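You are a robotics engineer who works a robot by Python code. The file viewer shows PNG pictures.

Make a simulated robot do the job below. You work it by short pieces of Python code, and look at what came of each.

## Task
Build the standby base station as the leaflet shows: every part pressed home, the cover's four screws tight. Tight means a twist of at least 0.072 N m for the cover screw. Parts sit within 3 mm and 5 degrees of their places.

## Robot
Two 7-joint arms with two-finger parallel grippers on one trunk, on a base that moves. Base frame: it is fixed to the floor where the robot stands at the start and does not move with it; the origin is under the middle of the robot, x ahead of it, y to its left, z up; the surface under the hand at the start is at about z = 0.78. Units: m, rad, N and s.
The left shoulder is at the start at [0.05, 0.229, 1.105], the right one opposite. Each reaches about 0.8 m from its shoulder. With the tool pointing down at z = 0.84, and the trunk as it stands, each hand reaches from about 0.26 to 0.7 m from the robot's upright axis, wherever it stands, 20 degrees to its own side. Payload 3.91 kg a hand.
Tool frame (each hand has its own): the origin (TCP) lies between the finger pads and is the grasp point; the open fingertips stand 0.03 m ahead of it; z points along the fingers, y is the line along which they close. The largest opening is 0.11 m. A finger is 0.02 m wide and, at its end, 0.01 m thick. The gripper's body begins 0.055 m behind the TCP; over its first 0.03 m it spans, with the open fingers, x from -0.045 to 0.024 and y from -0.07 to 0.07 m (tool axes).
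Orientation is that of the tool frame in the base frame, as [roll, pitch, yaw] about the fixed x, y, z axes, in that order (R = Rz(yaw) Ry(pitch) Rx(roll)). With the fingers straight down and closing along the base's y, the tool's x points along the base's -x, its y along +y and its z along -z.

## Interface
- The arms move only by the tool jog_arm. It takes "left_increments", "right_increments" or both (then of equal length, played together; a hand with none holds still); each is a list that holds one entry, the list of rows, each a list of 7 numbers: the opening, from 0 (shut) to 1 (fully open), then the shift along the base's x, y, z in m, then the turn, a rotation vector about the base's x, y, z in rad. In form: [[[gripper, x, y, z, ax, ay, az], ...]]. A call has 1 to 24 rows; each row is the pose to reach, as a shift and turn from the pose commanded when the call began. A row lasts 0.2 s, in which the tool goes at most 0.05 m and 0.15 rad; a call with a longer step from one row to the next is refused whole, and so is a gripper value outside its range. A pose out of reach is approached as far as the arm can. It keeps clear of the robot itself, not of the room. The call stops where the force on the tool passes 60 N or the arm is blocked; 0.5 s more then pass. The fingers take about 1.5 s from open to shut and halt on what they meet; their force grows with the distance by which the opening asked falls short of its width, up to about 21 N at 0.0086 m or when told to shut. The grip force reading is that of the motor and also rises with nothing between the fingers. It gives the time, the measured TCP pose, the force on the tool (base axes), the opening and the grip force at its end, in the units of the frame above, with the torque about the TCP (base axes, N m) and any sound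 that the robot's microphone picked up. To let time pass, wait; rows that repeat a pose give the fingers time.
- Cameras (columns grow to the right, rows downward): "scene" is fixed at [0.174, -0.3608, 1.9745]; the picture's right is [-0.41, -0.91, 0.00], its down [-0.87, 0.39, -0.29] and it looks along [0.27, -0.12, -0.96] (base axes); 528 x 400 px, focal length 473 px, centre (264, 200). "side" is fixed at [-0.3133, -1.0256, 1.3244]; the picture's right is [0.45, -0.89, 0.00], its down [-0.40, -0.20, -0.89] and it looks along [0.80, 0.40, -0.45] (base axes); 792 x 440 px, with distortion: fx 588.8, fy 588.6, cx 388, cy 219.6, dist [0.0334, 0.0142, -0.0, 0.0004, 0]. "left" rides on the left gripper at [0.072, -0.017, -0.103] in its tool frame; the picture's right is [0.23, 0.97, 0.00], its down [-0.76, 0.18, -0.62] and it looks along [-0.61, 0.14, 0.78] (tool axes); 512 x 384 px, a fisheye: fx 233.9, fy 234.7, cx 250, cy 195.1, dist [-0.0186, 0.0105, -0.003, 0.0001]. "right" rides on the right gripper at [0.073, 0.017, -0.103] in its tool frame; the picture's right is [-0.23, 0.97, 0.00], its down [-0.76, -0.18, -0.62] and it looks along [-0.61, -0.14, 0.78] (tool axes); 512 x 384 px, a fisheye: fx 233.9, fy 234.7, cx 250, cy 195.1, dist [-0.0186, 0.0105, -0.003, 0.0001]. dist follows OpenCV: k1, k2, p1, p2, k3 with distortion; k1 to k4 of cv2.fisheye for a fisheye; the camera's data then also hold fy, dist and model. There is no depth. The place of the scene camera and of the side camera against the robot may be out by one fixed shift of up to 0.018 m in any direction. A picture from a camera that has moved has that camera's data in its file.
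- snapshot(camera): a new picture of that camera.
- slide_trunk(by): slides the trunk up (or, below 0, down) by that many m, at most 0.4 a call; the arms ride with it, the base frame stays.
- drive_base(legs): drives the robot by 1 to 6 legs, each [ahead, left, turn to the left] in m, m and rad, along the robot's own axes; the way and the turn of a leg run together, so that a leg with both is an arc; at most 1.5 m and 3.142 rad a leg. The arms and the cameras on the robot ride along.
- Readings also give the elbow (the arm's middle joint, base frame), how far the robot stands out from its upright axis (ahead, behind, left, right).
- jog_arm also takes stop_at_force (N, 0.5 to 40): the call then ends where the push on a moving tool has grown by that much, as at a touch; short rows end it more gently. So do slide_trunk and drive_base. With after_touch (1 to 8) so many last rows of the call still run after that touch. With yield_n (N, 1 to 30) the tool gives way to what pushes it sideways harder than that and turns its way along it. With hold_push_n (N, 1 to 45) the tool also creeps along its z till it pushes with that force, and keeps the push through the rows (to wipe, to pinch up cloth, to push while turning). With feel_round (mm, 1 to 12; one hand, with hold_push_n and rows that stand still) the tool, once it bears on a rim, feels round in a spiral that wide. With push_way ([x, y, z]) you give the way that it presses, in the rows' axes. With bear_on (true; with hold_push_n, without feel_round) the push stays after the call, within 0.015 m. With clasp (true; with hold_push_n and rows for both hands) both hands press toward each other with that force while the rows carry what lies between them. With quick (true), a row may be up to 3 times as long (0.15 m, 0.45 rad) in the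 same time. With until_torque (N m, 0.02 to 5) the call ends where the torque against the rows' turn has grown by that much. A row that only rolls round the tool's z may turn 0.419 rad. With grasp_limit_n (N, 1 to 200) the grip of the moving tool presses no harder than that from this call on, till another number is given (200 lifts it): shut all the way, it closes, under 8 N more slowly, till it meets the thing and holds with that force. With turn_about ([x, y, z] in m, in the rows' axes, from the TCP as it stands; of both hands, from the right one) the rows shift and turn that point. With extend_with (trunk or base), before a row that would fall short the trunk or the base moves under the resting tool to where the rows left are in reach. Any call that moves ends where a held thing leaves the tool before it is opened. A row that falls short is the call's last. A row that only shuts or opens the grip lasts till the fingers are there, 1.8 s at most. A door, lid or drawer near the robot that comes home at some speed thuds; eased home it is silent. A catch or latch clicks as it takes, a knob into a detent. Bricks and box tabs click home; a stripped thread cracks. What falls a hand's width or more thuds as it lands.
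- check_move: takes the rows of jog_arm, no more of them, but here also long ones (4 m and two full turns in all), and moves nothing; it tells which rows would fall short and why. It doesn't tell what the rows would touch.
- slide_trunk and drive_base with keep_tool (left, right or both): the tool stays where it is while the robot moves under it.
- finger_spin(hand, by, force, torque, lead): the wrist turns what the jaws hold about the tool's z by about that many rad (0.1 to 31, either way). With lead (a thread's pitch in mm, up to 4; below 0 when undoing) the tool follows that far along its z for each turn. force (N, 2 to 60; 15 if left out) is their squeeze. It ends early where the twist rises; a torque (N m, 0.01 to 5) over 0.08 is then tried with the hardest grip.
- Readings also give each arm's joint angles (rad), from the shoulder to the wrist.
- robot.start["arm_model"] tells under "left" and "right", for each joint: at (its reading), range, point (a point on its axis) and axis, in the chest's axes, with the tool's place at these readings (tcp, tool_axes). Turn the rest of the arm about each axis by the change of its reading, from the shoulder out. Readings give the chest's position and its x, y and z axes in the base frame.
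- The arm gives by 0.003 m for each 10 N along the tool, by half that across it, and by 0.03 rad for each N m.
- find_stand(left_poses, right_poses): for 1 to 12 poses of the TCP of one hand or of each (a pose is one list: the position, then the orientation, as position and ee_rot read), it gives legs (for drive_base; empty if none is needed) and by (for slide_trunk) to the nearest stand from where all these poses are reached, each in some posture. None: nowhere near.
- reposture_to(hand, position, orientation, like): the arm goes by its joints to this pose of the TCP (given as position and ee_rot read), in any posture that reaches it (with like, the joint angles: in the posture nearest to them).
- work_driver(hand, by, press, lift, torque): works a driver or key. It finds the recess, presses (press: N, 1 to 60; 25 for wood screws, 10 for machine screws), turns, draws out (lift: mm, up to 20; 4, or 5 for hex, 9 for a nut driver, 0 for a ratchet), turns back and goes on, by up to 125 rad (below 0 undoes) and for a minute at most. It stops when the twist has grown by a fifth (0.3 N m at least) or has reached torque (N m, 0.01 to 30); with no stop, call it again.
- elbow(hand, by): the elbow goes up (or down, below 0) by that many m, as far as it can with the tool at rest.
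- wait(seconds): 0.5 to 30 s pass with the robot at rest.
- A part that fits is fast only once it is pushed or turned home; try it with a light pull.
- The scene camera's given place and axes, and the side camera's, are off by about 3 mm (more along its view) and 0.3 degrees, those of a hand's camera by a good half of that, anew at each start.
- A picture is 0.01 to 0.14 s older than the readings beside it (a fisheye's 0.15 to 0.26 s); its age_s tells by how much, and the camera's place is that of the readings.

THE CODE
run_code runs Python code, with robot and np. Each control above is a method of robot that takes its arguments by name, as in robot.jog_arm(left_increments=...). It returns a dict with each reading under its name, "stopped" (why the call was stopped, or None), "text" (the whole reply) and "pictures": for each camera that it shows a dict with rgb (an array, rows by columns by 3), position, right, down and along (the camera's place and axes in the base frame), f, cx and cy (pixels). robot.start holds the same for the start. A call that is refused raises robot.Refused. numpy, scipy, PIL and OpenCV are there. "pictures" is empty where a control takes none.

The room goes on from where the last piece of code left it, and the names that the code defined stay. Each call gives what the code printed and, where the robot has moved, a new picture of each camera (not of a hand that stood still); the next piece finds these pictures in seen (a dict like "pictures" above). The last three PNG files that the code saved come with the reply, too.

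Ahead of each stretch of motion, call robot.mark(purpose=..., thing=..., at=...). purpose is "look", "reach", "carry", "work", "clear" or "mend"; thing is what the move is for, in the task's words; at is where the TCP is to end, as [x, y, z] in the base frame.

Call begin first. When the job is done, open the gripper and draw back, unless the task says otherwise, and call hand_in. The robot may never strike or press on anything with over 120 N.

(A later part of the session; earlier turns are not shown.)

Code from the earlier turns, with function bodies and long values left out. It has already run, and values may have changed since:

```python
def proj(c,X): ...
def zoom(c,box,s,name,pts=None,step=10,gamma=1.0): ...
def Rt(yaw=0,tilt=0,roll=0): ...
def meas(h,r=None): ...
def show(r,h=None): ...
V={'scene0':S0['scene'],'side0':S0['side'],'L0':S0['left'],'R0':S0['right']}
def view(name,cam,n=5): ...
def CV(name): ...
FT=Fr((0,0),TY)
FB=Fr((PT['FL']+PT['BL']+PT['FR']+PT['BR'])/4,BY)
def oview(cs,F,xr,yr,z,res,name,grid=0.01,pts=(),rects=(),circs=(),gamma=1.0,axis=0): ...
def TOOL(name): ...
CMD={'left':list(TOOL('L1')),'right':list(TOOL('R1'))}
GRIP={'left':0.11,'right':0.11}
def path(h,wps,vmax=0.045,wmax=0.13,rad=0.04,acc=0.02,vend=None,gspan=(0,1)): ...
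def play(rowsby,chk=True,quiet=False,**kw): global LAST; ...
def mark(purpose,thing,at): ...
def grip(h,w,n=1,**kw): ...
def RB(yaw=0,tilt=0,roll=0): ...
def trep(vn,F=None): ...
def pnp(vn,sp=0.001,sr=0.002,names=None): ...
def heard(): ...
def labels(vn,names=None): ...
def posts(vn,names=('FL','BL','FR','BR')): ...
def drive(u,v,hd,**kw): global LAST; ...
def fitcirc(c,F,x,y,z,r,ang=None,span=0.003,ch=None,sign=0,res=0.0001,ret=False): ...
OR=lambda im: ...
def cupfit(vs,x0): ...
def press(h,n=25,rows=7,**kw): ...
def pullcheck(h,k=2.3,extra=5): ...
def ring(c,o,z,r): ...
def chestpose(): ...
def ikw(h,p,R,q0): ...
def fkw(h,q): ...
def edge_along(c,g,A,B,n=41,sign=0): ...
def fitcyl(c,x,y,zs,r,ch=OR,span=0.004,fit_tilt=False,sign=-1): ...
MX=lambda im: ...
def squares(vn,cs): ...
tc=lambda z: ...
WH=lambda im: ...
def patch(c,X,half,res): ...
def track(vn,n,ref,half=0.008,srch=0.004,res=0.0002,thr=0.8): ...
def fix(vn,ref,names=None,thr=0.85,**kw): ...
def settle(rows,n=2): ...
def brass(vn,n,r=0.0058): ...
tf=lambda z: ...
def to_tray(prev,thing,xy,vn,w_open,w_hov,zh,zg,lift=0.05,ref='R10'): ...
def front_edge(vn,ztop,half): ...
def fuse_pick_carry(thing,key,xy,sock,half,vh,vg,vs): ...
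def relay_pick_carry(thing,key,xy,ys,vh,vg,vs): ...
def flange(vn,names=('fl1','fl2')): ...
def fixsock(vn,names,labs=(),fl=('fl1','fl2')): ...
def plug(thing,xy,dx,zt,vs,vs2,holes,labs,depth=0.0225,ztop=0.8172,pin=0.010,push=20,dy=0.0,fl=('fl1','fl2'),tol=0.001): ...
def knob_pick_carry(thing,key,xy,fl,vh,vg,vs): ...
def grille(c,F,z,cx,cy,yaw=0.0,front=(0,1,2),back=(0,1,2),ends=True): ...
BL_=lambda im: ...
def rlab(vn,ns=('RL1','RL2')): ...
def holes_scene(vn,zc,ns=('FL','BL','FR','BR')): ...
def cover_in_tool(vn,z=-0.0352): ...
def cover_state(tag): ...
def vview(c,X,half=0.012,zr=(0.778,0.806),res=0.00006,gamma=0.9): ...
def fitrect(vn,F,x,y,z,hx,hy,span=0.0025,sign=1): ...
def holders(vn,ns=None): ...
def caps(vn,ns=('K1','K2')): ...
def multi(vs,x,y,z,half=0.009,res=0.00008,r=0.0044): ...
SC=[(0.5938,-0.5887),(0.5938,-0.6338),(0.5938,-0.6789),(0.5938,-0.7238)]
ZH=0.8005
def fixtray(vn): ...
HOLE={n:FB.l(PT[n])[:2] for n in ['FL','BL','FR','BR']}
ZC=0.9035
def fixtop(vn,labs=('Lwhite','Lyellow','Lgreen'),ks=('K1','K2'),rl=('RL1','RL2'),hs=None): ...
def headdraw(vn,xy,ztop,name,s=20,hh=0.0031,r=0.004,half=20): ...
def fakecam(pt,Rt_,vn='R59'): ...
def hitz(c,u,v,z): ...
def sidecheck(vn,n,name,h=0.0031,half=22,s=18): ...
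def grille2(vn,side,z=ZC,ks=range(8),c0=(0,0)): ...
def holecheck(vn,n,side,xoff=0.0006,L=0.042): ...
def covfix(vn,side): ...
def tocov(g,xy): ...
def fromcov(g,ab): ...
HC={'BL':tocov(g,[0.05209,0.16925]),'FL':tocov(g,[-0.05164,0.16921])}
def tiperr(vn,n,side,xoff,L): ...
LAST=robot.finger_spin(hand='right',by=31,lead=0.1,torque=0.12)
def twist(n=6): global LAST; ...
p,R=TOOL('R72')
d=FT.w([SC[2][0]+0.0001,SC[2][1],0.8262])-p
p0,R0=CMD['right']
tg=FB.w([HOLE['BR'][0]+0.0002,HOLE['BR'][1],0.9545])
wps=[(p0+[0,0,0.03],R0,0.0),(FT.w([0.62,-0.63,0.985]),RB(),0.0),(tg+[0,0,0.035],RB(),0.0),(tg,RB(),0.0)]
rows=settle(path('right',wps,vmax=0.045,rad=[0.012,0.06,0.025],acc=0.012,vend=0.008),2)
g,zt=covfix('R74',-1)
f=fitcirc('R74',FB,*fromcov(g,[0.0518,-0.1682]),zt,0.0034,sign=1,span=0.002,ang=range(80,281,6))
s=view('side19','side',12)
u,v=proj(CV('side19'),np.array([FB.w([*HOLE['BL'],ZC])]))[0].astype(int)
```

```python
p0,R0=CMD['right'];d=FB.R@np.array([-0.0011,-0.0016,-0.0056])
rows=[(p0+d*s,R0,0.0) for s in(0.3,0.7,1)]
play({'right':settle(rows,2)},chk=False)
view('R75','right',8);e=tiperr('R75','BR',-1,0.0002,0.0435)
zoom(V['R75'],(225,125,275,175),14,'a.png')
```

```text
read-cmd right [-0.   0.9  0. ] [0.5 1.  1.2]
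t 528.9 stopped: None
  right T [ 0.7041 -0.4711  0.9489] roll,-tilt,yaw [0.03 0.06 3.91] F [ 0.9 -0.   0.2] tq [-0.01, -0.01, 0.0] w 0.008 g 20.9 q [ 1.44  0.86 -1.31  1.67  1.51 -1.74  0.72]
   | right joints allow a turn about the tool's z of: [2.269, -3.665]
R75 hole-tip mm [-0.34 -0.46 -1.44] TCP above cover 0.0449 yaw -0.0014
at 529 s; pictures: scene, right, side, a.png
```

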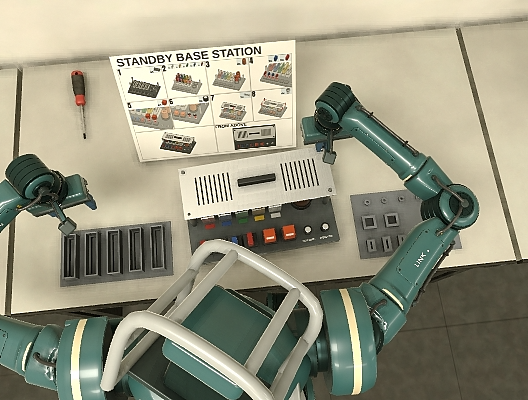

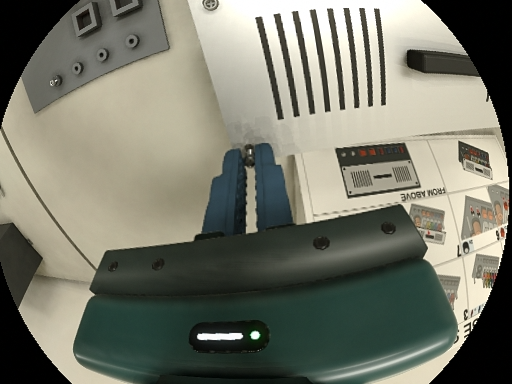

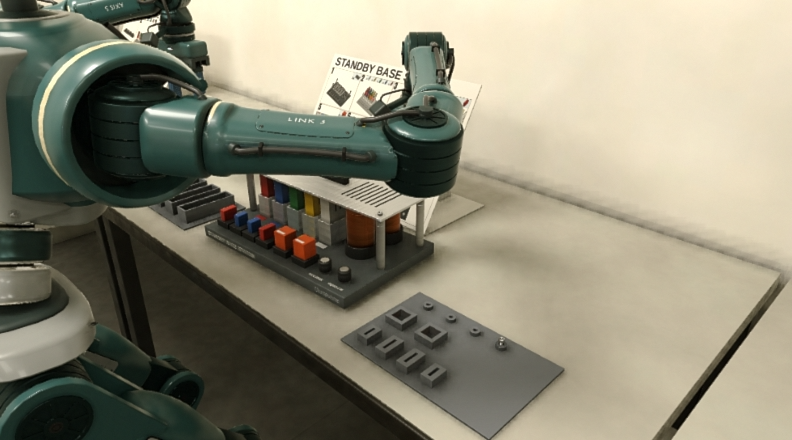

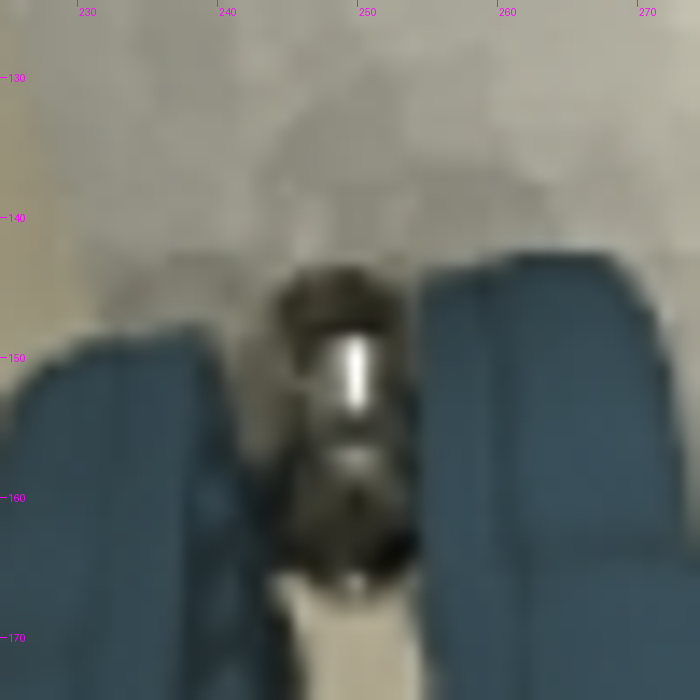

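```python
p0,R0=CMD['right']
dz=[0.0008,0.002,0.0035,0.005,0.0065,0.008,0.009,0.010,0.011,0.012,0.013]
rows=[(p0+FB.R@np.array([0.0,-0.0001,-z]),R0,0.0) for z in dz]
play({'right':rows+[rows[-1]]},chk=False,stop_at_force=3)
view('R76','right',8);e=tiperr('R76','BR',-1,0.0002,0.0435)
zoom(V['R76'],(225,130,275,180),14,'a.png')
```

```text
read-cmd right [-0.   1.3  0.4] [ 0.7 -1.   1.2]
t 531.5 stopped: None
  right T [ 0.7041 -0.4707  0.9363] roll,-tilt,yaw [ 0.03 -0.06  3.91] F [-0.7  2.   2.2] tq [0.04, 0.01, 0.03] w 0.008 g 21.0 q [ 1.42  0.87 -1.32  1.67  1.49 -1.72  0.71]
   | right joints allow a turn about the tool's z of: [2.269, -3.665]
R76 hole-tip mm [-0.83 -0.93 10.55] TCP above cover 0.033 yaw -0.0009
at 532 s; pictures: scene, right, side, a.png
```

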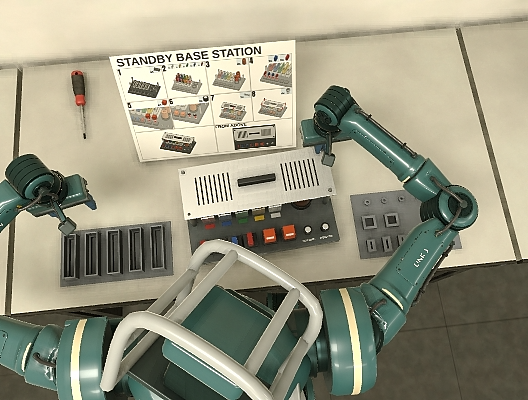

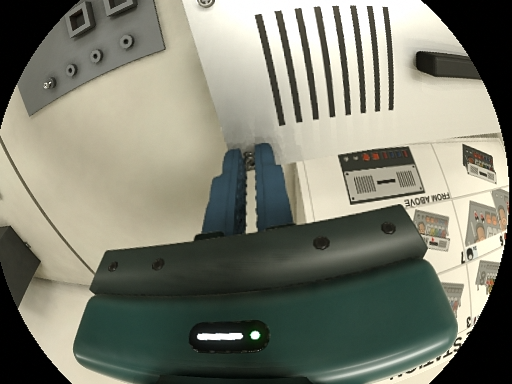

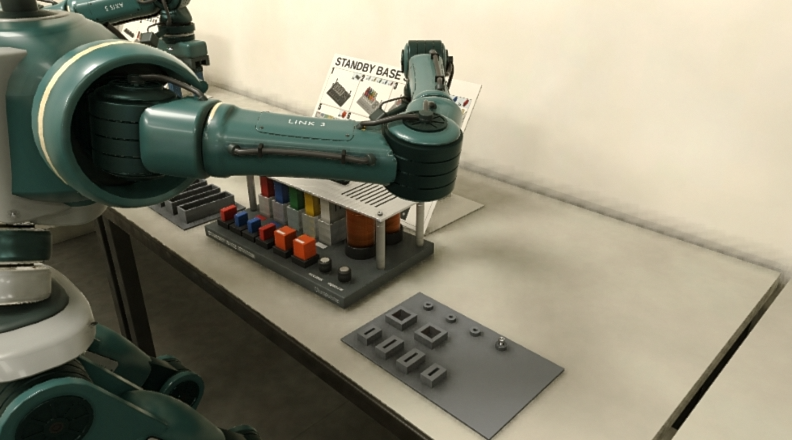

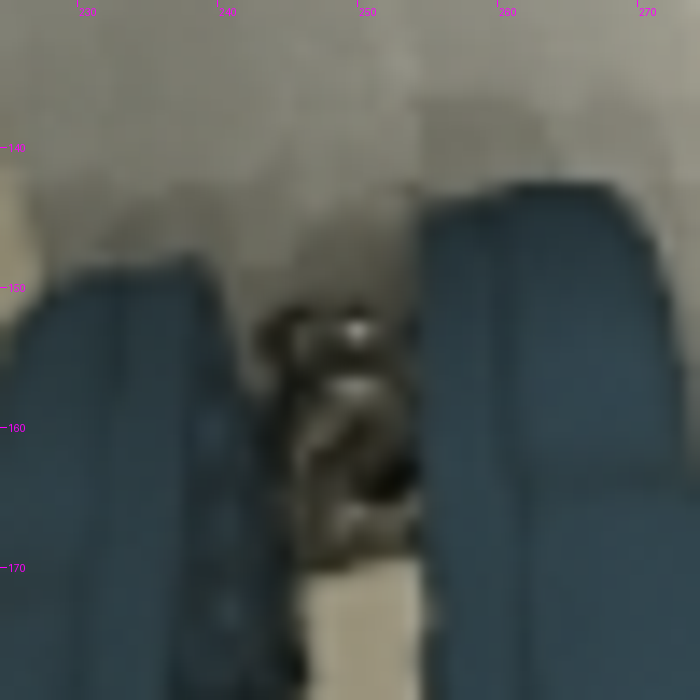

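```python
mark('work','cover screw',FB.w([*HOLE['BR'],0.9345]))
LAST=robot.finger_spin(hand='right',by=31,lead=0.45,torque=0.1)
show(LAST,'right')
CMD['right']=list(meas('right'));GRIP['right']=LAST['right_gripper_width']
view('R77','right',12);e=tiperr('R77','BR',-1,0.0,0.027)
zoom(V['R77'],(225,135,275,185),14,'a.png')
s=view('side20','side',12);u,v=proj(CV('side20'),np.array([FB.w([*HOLE['BR'],ZC])]))[0].astype(int)
zoom(s,(u-50,v-25,u+20,v+25),12,'b.png')
```

```text
t 593.6 stopped: None
  right T [ 0.7051 -0.4707  0.9327] roll,-tilt,yaw [  -0.26    0.29 -106.78] F [ 0.3 -0.   0.3] tq [0.0, 0.01, -0.02] w 0.0153 g 0.2 q [ 1.05  0.71 -0.78  1.66  1.2  -2.01  2.57]
   | fingers rolled: 20.769
   | strokes: 8
R77 hole-tip mm [-1.77 -1.99 -3.2 ] TCP above cover 0.0302 yaw -0.0001
at 594 s; pictures: scene, right, side, a.png, b.png
```

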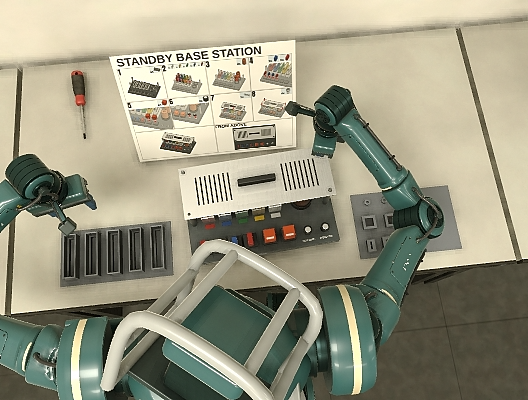

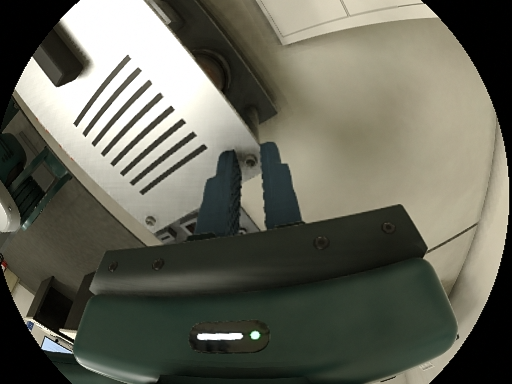

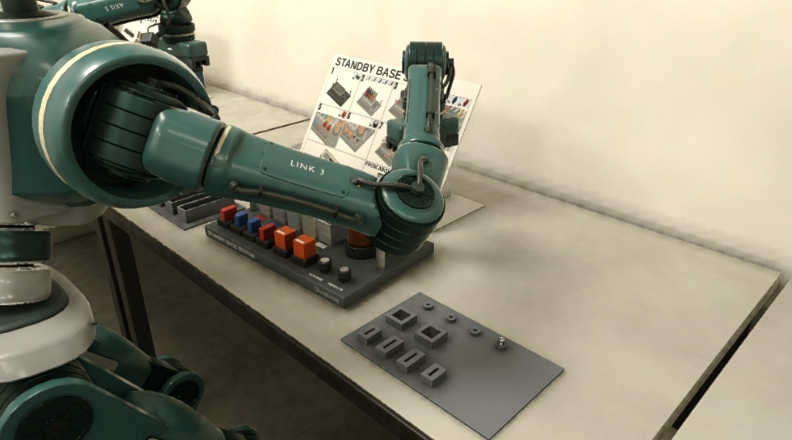

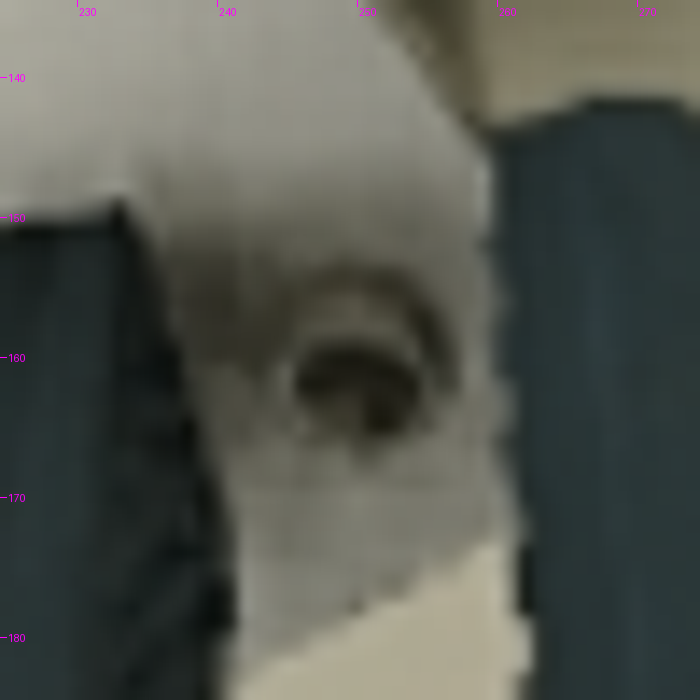

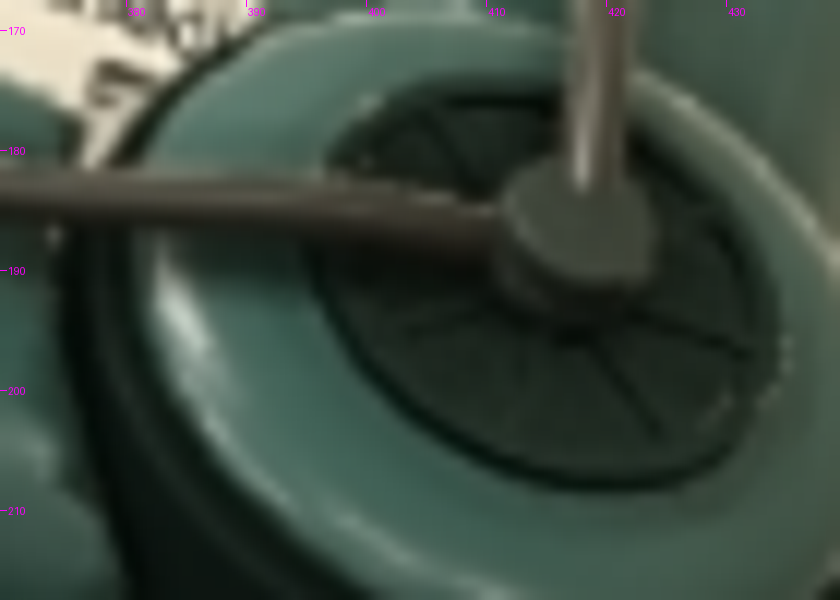

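```python
LAST=robot.finger_spin(hand='right',by=20,lead=0.05,torque=0.1)
show(LAST,'right')
CMD['right']=list(meas('right'));GRIP['right']=LAST['right_gripper_width']
view('R78','right',12);e=tiperr('R78','BR',-1,0.0,0.027)
zoom(V['R78'],(225,135,275,185),14,'a.png')
```

```text
t 646.2 stopped: it turns too hard, or the strokes slip, at about 0.07 N m
  right T [ 0.705  -0.4711  0.9328] roll,-tilt,yaw [  0.49   0.74 -36.71] F [-0.1  0.5  0. ] tq [0.04, 0.0, -0.02] w 0.0159 g 0.0 q [ 1.06  0.72 -0.79  1.66  1.22 -2.    1.35]
   | fingers rolled: 11.013
   | strokes: 6
   | stopped: it turns too hard, or the strokes slip, at about 0.07 N m
R78 hole-tip mm [-1.21 -1.41 -3.3 ] TCP above cover 0.0303 yaw -0.0006
at 646 s; pictures: scene, right, side, a.png
```

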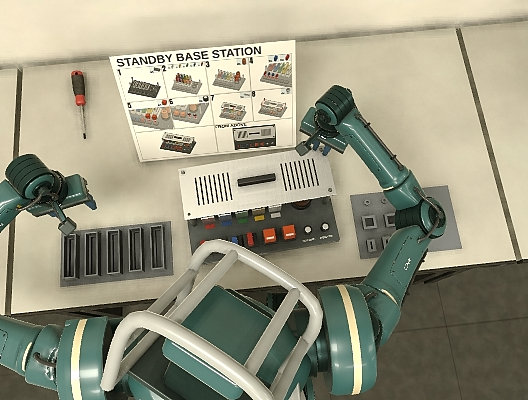

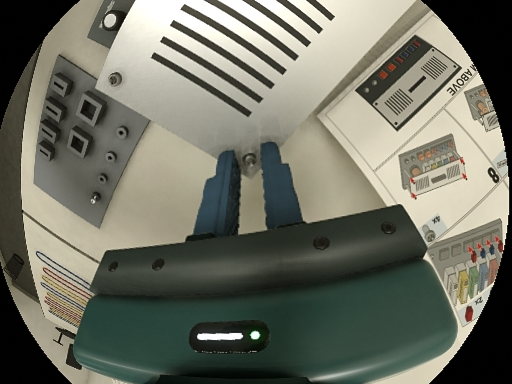

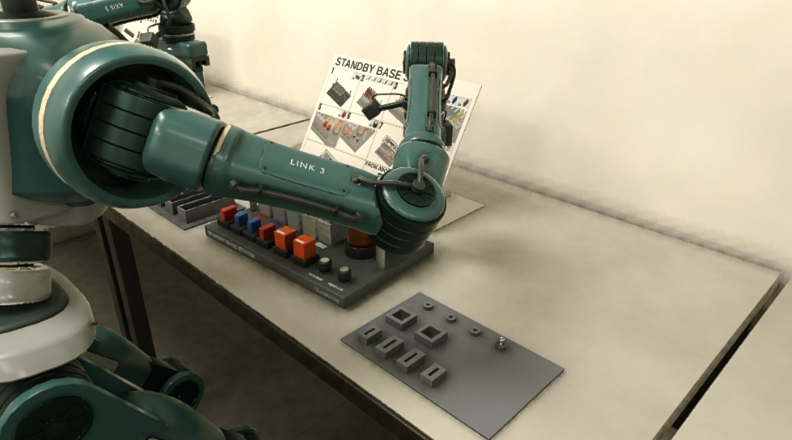

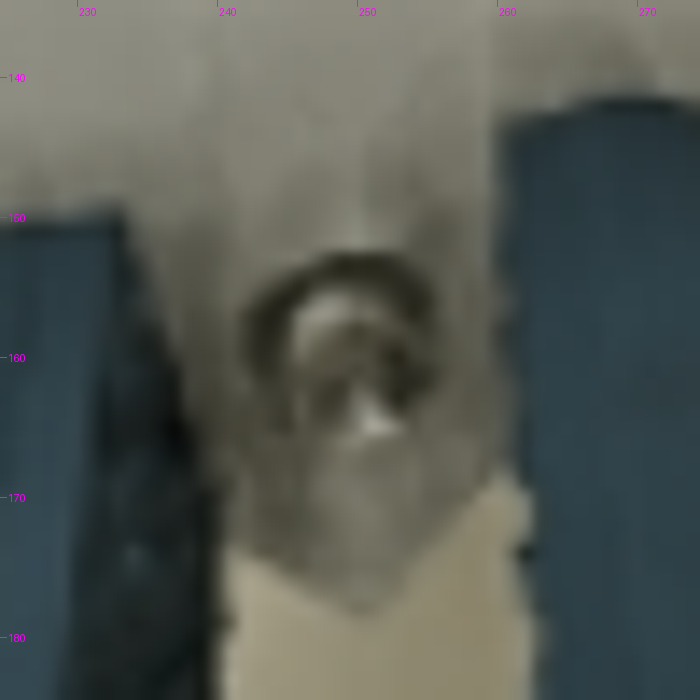

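```python
p0,R0=CMD['right']
tg=FT.w([SC[3][0]-0.001,SC[3][1],0.847])
mark('reach','cover screw',FT.w([*SC[3],0.8265]))
wps=[(p0+[0,0,0.035],R0,0.016),(FT.w([0.62,-0.68,0.955]),Rt(0),0.016),(tg+[0,0,0.04],Rt(4),0.016),(tg,Rt(4),0.016)]
rows=settle(path('right',wps,vmax=0.045,rad=[0.015,0.05,0.02],acc=0.015,vend=0.008),2);print(len(rows))
play({'right':rows})
view('R79','right',10);fixtray('R79')
oview(['R79'],FT,(0.575,0.615),(-0.745,-0.575),ZH,0.00015,'a.png',circs=[(*s,0.004) for s in SC])
```

```text
15
  read-cmd right [-1.1  0.4  2.2] [ 2.  -5.9  4.5]
t 649.3 stopped: None
  right T [ 0.5917 -0.7234  0.8492] roll,-tilt,yaw [ 0.09 -0.34  4.26] F [ 0.1 -0.1  0.5] tq [0.01, -0.01, 0.0] w 0.0159 g 0.0 q [ 0.9   1.52 -1.09  1.68  1.52 -1.38  0.08]
   | right joints allow a turn about the tool's z of: [2.793, -2.967]
R79 pnp 2 pts rms px 0.06 shift T [-0.  -0.6 -0.2] [ 0.  -0.  -0.4]
R79 pnp 2 pts rms px 0.06 shift T [-0.  -0.6 -0.1] [ 0.  -0.  -0.4]
R79 tool [ 0.5935 -0.7248  0.8495] [ 0.11 -0.25  4.26]
at 649 s; pictures: scene, right, side, a.png
```

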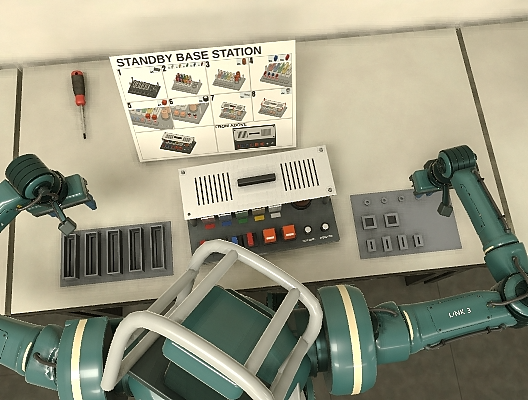

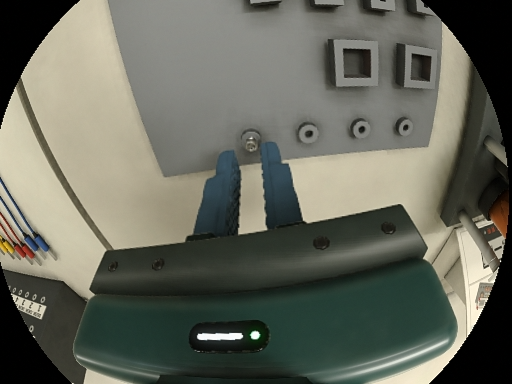

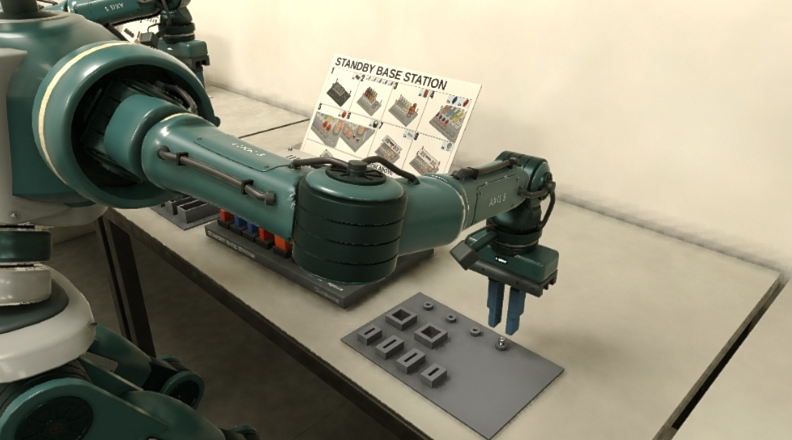

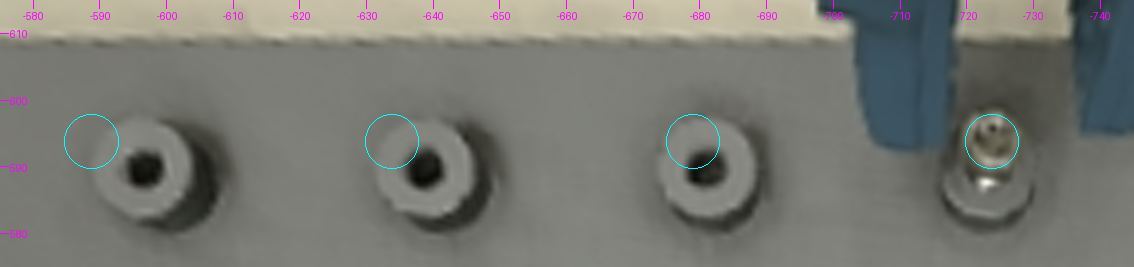

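```python
p,R=TOOL('R79');d=FT.w([SC[3][0]+0.0001,SC[3][1]-0.0002,0.8260])-p
p0,R0=CMD['right']
rows=settle(path('right',[(p0+d,R0,0.016)],vmax=0.02,acc=0.008),1)
play({'right':rows},chk=False)
view('R80','right',8);fixtray('R80')
zoom(V['R80'],(225,135,275,185),14,'a.png')
```

```text
read-cmd right [0.6 0.6 1.3] [ 2.  -5.9  4.5]
t 650.6 stopped: None
  right T [ 0.5938 -0.7224  0.8248] roll,-tilt,yaw [ 0.09 -0.34  4.26] F [ 0.   0.9 -0.6] tq [-0.03, 0.01, -0.01] w 0.0159 g 0.1 q [ 0.86  1.49 -1.12  1.66  1.5  -1.32  0.09]
   | right joints allow a turn about the tool's z of: [2.793, -2.967]
R80 pnp 2 pts rms px 0.06 shift T [-0.9 -0.5  0.3] [ 0.2  0.  -0.3]
R80 pnp 2 pts rms px 0.06 shift T [-1.  -0.5  0.2] [ 0.2  0.  -0.3]
R80 tool [ 0.5935 -0.7227  0.8251] [ 0.19 -0.28  4.24]
at 651 s; pictures: scene, right, side, a.png
```

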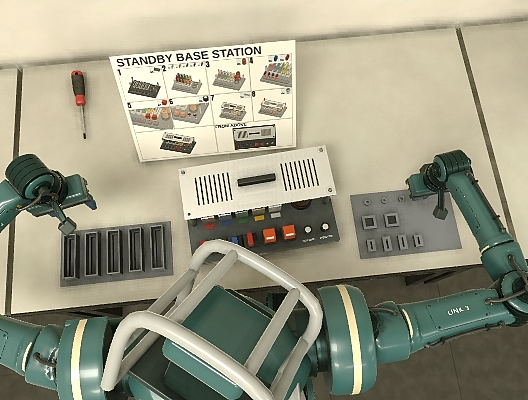

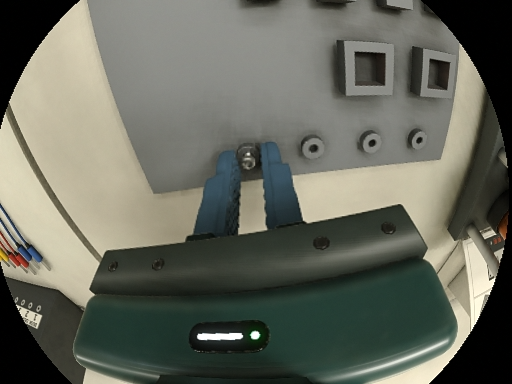

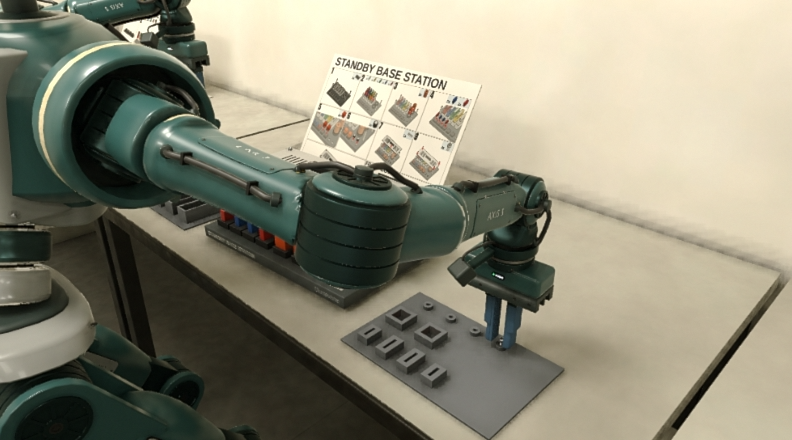

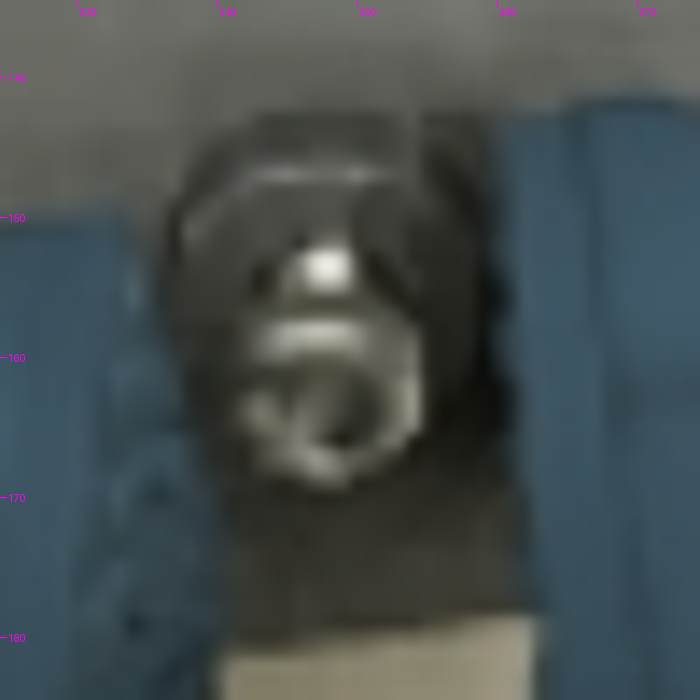

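```python
p0,R0=CMD['right'];p1=p0+FT.R@np.array([0.0001,-0.0006,0.0003])
play({'right':[(p1,R0,0.0),(p1,R0,0.0),(p1,R0,0.0)]},chk=False,quiet=True);print(LAST['right_gripper_width'],LAST['right_grasp_force'],LAST['right_force'])
view('R81','right',6);fixtray('R81')
if LAST['right_gripper_width']>0.009: grip('right',0.0,2,quiet=True);print(LAST['right_gripper_width'])
assert 0.007<LAST['right_gripper_width']<0.009
p0,R0=CMD['right']
tg=FB.w([HOLE['FL'][0]-0.0004,HOLE['FL'][1],0.953])
mark('carry','cover screw',FB.w([*HOLE['FL'],0.937]))
wps=[(p0+[0,0,0.03],R0,0.0),(FT.w([0.595,-0.66,0.99]),RB(),0.0),(tg+[0,0,0.035],RB(),0.0),(tg,RB(),0.0)]
rows=settle(path('right',wps,vmax=0.045,rad=[0.012,0.07,0.025],acc=0.012,vend=0.008),2);print(len(rows))
play({'right':rows})
view('R82','right',10)
zoom(V['R82'],(225,125,275,175),14,'a.png')
s=view('side21','side',12);u,v=proj(CV('side21'),np.array([FB.w([*HOLE['BR'],ZC])]))[0].astype(int)
zoom(s,(u-150,v-60,u+20,v+30),7,'b.png')
```

```text
0.0079 21.1 [0.0, 0.3, 0.4]
R81 pnp 2 pts rms px 0.03 shift T [-0.3 -0.2 -0.7] [-0.1 -0.  -0.1]
R81 pnp 2 pts rms px 0.04 shift T [-0.3 -0.2 -0.7] [-0.1 -0.  -0.2]
R81 tool [ 0.5933 -0.7236  0.8257] [ 0.13 -0.3   4.23]
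23
  read-cmd right [-0.1 -1.  -0.6] [-0.7  2.   5.2]
t 656.5 stopped: None
  right T [ 0.5786 -0.1441  0.9524] roll,-tilt,yaw [-0.03  0.11  4.14] F [0.  0.2 0.8] tq [-0.01, 0.03, 0.01] w 0.0079 g 21.0 q [ 1.58  0.06 -1.46  1.7   1.59 -1.67  1.56]
   | right joints allow a turn about the tool's z of: [1.396, -4.538]
at 657 s; pictures: scene, right, side, a.png, b.png
```

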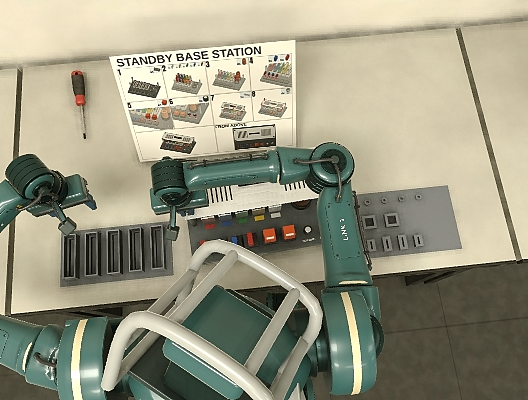

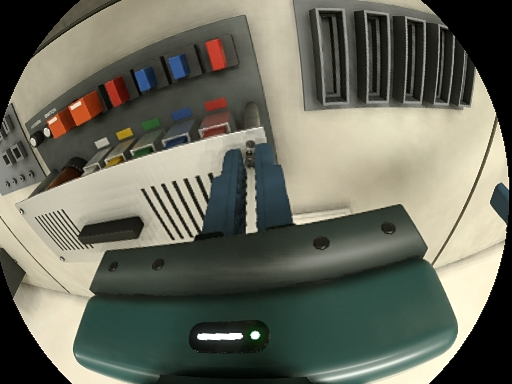

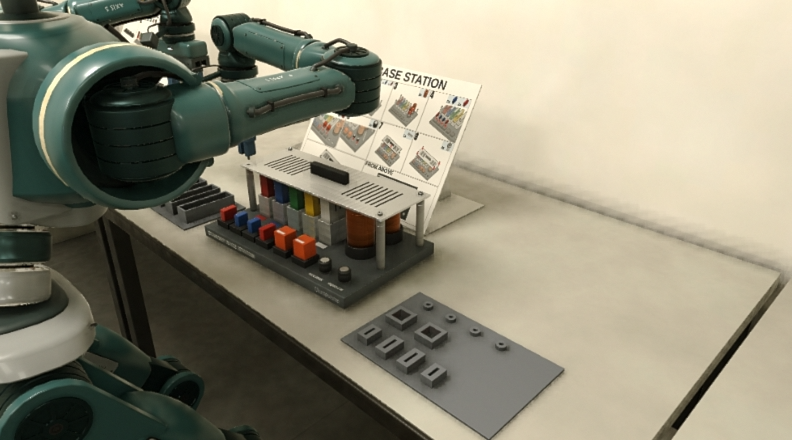

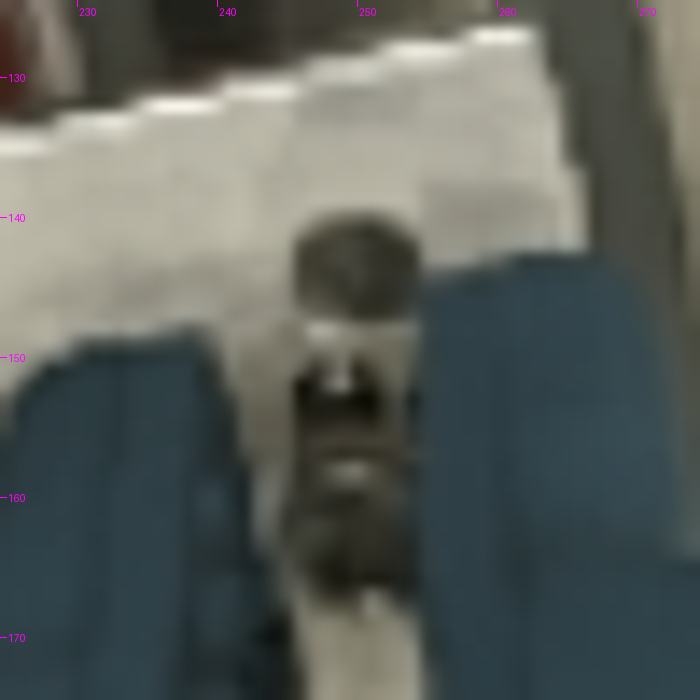

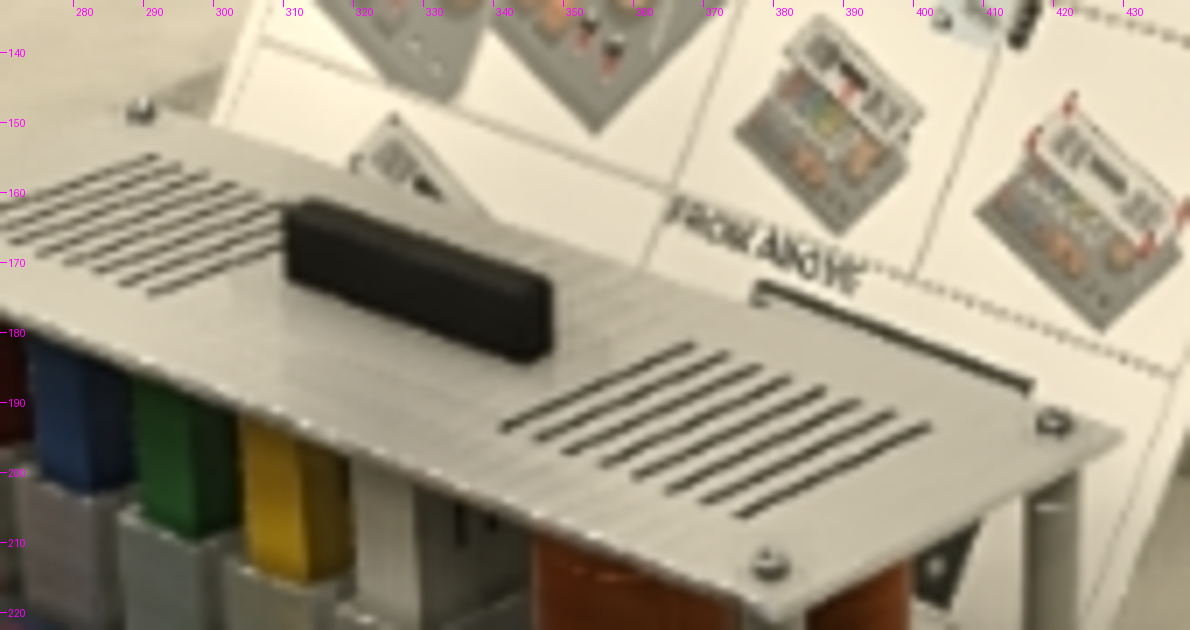

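```python
def fixleft(vn):
    for it in range(2):
        labels(vn,('Lred','Lblue','Lgreen','Lyellow','Lwhite'));pnp(vn,sp=0.002)
    trep(vn)
fixleft('R82')
f=fitcirc('R82',FB,*HOLE['FL'],ZC,0.0034,sign=1,span=0.002,ang=range(80,281,6));print(np.round(f,4))
def tipFB(vn,xo,L):
    p,R=TOOL(vn);return FB.l(p+R@[xo,0,L])
print(tipFB('R82',-0.0004,0.042),HOLE['FL'])
```

```text
R82 pnp 5 pts rms px 0.08 shift T [-0.3 -0.2  0. ] [-0.1  0.  -0.6]
R82 pnp 5 pts rms px 0.08 shift T [-0.3 -0.2  0. ] [-0.1  0.  -0.6]
R82 tool [-0.0521  0.166   0.9537] [-0.01  0.1   0.31]
[-0.0528  0.1665  0.0034  0.0001]
[-0.05178  0.16596  0.91167] [-0.05179  0.16739]
at 657 s; pictures: none, as the robot has not moved
```

```python
p0,R0=CMD['right'];d=FB.R@np.array([-0.0006,0.0004,-0.0064])
rows=[(p0+d*s,R0,0.0) for s in(0.3,0.7,1)]
play({'right':settle(rows,2)},chk=False)
view('R83','right',8);fixleft('R83');print(tipFB('R83',-0.0004,0.042))
print(np.round(fitcirc('R83',FB,-0.0528,0.1665,ZC,0.0034,sign=1,span=0.0015,ang=range(100,261,6)),4))
zoom(V['R83'],(225,125,275,175),14,'a.png')
```

```text
read-cmd right [ 0.6 -0.   1.9] [1.4 2.1 5.2]
t 657.6 stopped: None
  right T [ 0.5787 -0.1428  0.9485] roll,-tilt,yaw [0.09 0.11 4.14] F [0.5 0.3 0.5] tq [0.01, -0.03, -0.01] w 0.0079 g 21.1 q [ 1.57  0.06 -1.48  1.7   1.58 -1.66  1.56]
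   | right joints allow a turn about the tool's z of: [1.396, -4.538]
R83 pnp 5 pts rms px 0.06 shift T [-0.6 -0.5 -0.1] [-0.   0.1 -0.6]
R83 pnp 5 pts rms px 0.06 shift T [-0.6 -0.5 -0.1] [-0.   0.1 -0.6]
R83 tool [-0.0521  0.1671  0.9481] [0.12 0.09 0.36]
[-0.0518   0.16722  0.90605]
[-0.0533  0.1666  0.003   0.0001]
at 658 s; pictures: scene, right, side, a.png
```

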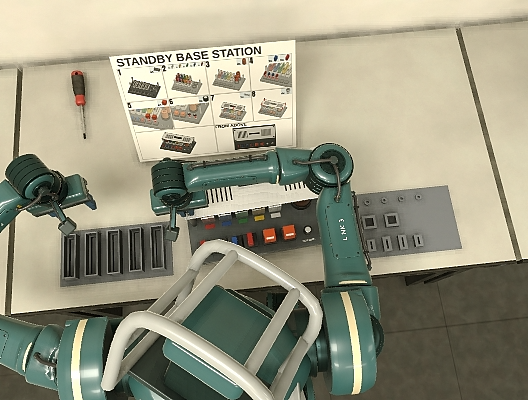

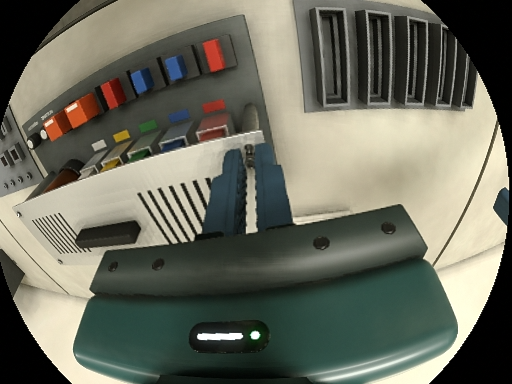

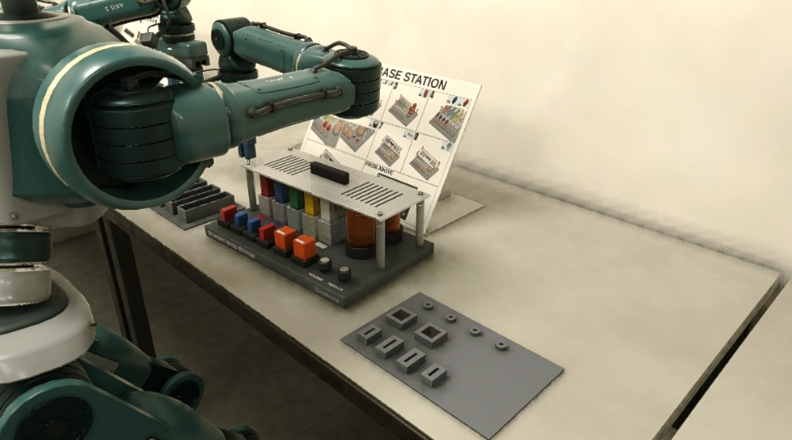

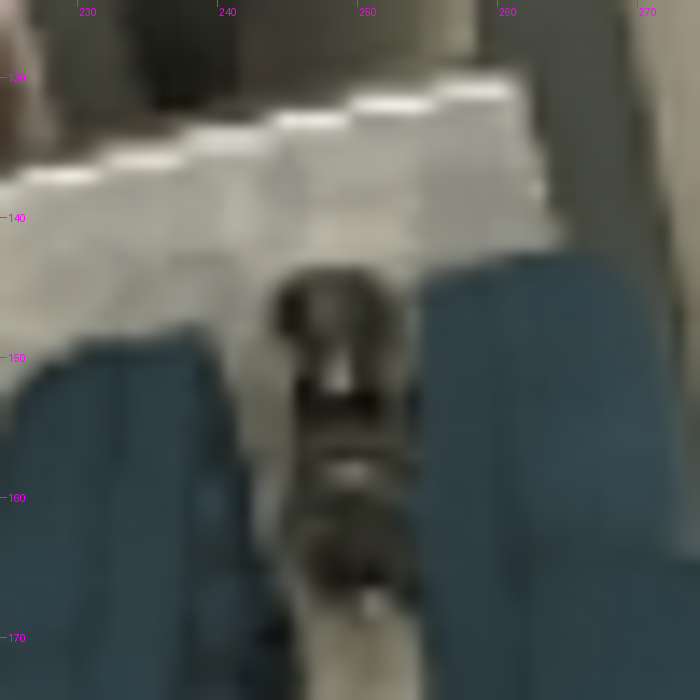

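```python
p0,R0=CMD['right']
dz=[0.0005,0.0014,0.0025,0.004,0.0055,0.007,0.0085,0.010,0.011,0.012,0.013]
rows=[(p0+FB.R@np.array([-0.0009,-0.0003,-z]),R0,0.0) for z in dz]
play({'right':rows+[rows[-1]]},chk=False,stop_at_force=3)
view('R84','right',8);fixleft('R84');print(tipFB('R84',-0.0004,0.042))
zoom(V['R84'],(225,130,275,180),14,'a.png')
```

```text
t 660.0 stopped: stopped in row 9 (right hand): the force on the tool changed by as much as was asked; the commanded pose now lies on the row's line, as far along as the tool got
  right T [ 0.5775 -0.141   0.9401] roll,-tilt,yaw [0.32 0.06 4.26] F [ 0.1  1.2 -1.7] tq [0.09, -0.01, -0.02] w 0.0079 g 21.2 q [ 1.55  0.06 -1.49  1.71  1.56 -1.65  1.57]
   | right joints allow a turn about the tool's z of: [1.396, -4.538]
   | stopped in row 9 (right hand): the force on the tool changed by as much as was asked; the commanded pose now lies on the row's line, as far along as the tool got
R84 pnp 5 pts rms px 0.04 shift T [ 0.1 -1.1 -1.3] [ 0.2 -0.  -0.1]
R84 pnp 5 pts rms px 0.04 shift T [ 0.2 -1.1 -1.4] [ 0.2 -0.  -0.1]
R84 tool [-0.053   0.1672  0.9389] [0.31 0.07 0.37]
[-0.05265  0.16746  0.89694]
at 660 s; pictures: scene, right, side, a.png
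```

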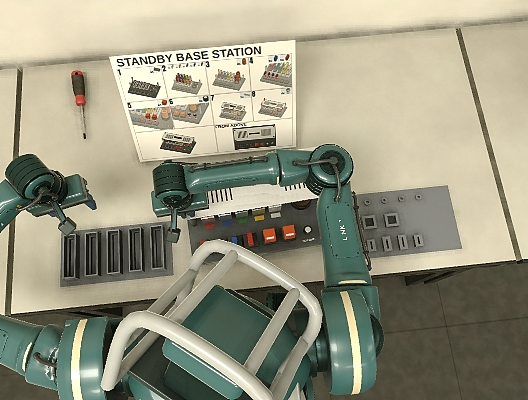

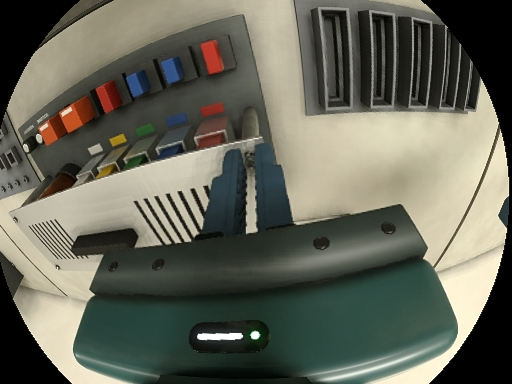

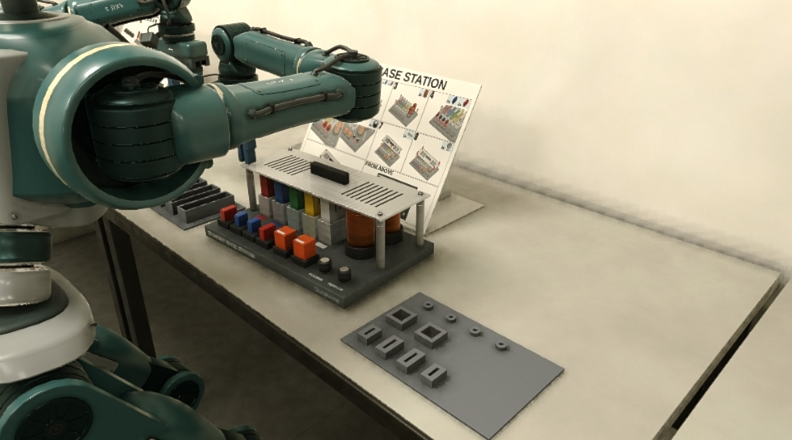

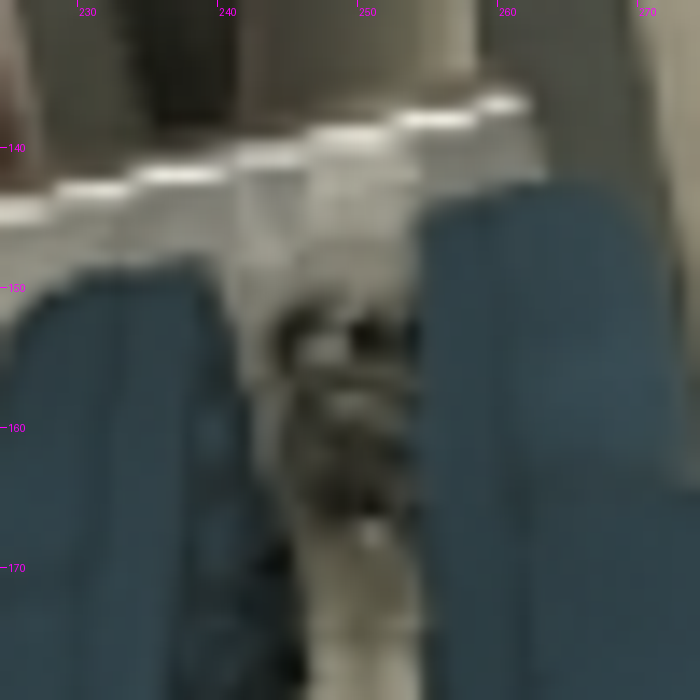

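```python
p0,R0=CMD['right']
rows=[(p0+FB.R@np.array([0.0001,0.0002,-z]),R0,0.0) for z in (0.0008,0.0016,0.0024,0.0032)]
play({'right':rows+[rows[-1]]},chk=False,stop_at_force=5)
view('R85','right',8);fixleft('R85');print(tipFB('R85',-0.0004,0.042))
zoom(V['R85'],(225,130,275,180),14,'a.png')
```

```text
read-cmd right [ 0.9 -1.3  0.1] [-2.  -0.1  0. ]
t 661.2 stopped: None
  right T [ 0.5784 -0.142   0.937 ] roll,-tilt,yaw [0.21 0.06 4.26] F [1.7 3.5 2. ] tq [0.1, -0.05, 0.02] w 0.0079 g 21.1 q [ 1.54  0.06 -1.49  1.71  1.56 -1.65  1.56]
   | right joints allow a turn about the tool's z of: [1.396, -4.538]
R85 pnp 5 pts rms px 0.04 shift T [-1.  -0.9 -1. ] [ 0.2  0.1 -0.7]
R85 pnp 5 pts rms px 0.04 shift T [-1.  -0.9 -1. ] [ 0.3  0.1 -0.7]
R85 tool [-0.0524  0.1673  0.9364] [0.27 0.08 0.37]
[-0.0521   0.16747  0.89443]
at 661 s; pictures: scene, side, a.png
```

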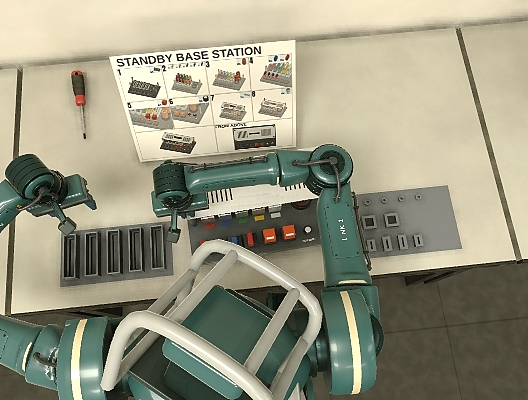

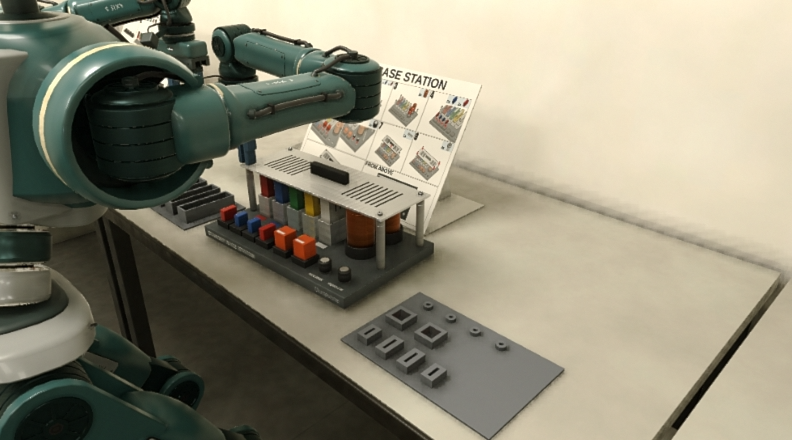

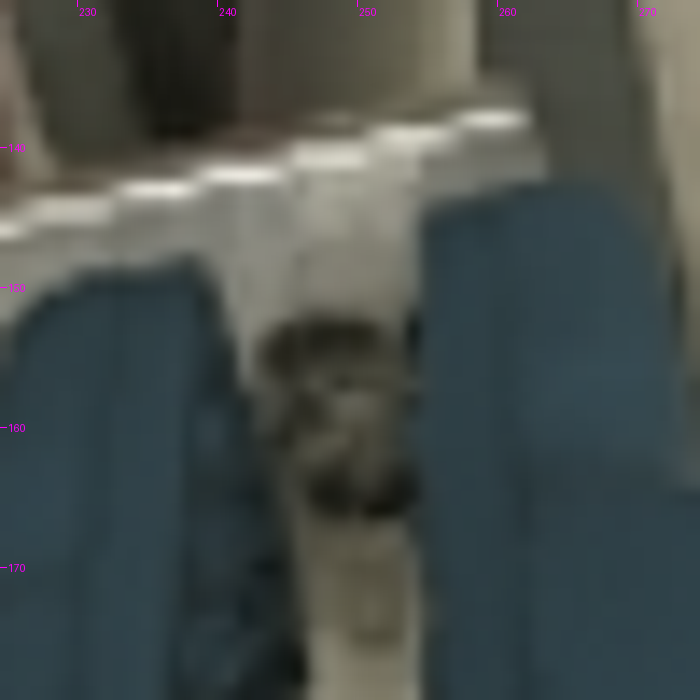

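```python
mark('work','cover screw',FB.w([*HOLE['FL'],0.9345]))
LAST=robot.finger_spin(hand='right',by=31,lead=0.45,torque=0.1)
show(LAST,'right')
CMD['right']=list(meas('right'));GRIP['right']=LAST['right_gripper_width']
view('R86','right',12)
zoom(V['R86'],(225,135,275,185),14,'a.png')
s=view('side22','side',12);u,v=proj(CV('side22'),np.array([FB.w([*HOLE['FL'],ZC])]))[0].astype(int)
zoom(s,(u-25,v-25,u+45,v+20),12,'b.png')
```

```text
t 721.1 stopped: None
  right T [ 0.578  -0.1419  0.9354] roll,-tilt,yaw [ -0.44   0.23 -56.88] F [-0.3  0.3  0.3] tq [-0.02, -0.01, 0.0] w 0.0153 g 0.1 q [ 1.2  -0.03 -1.16  1.7   1.23 -2.01  2.56]
   | fingers rolled: 19.897
   | strokes: 7
at 721 s; pictures: scene, right, side, a.png, b.png
```

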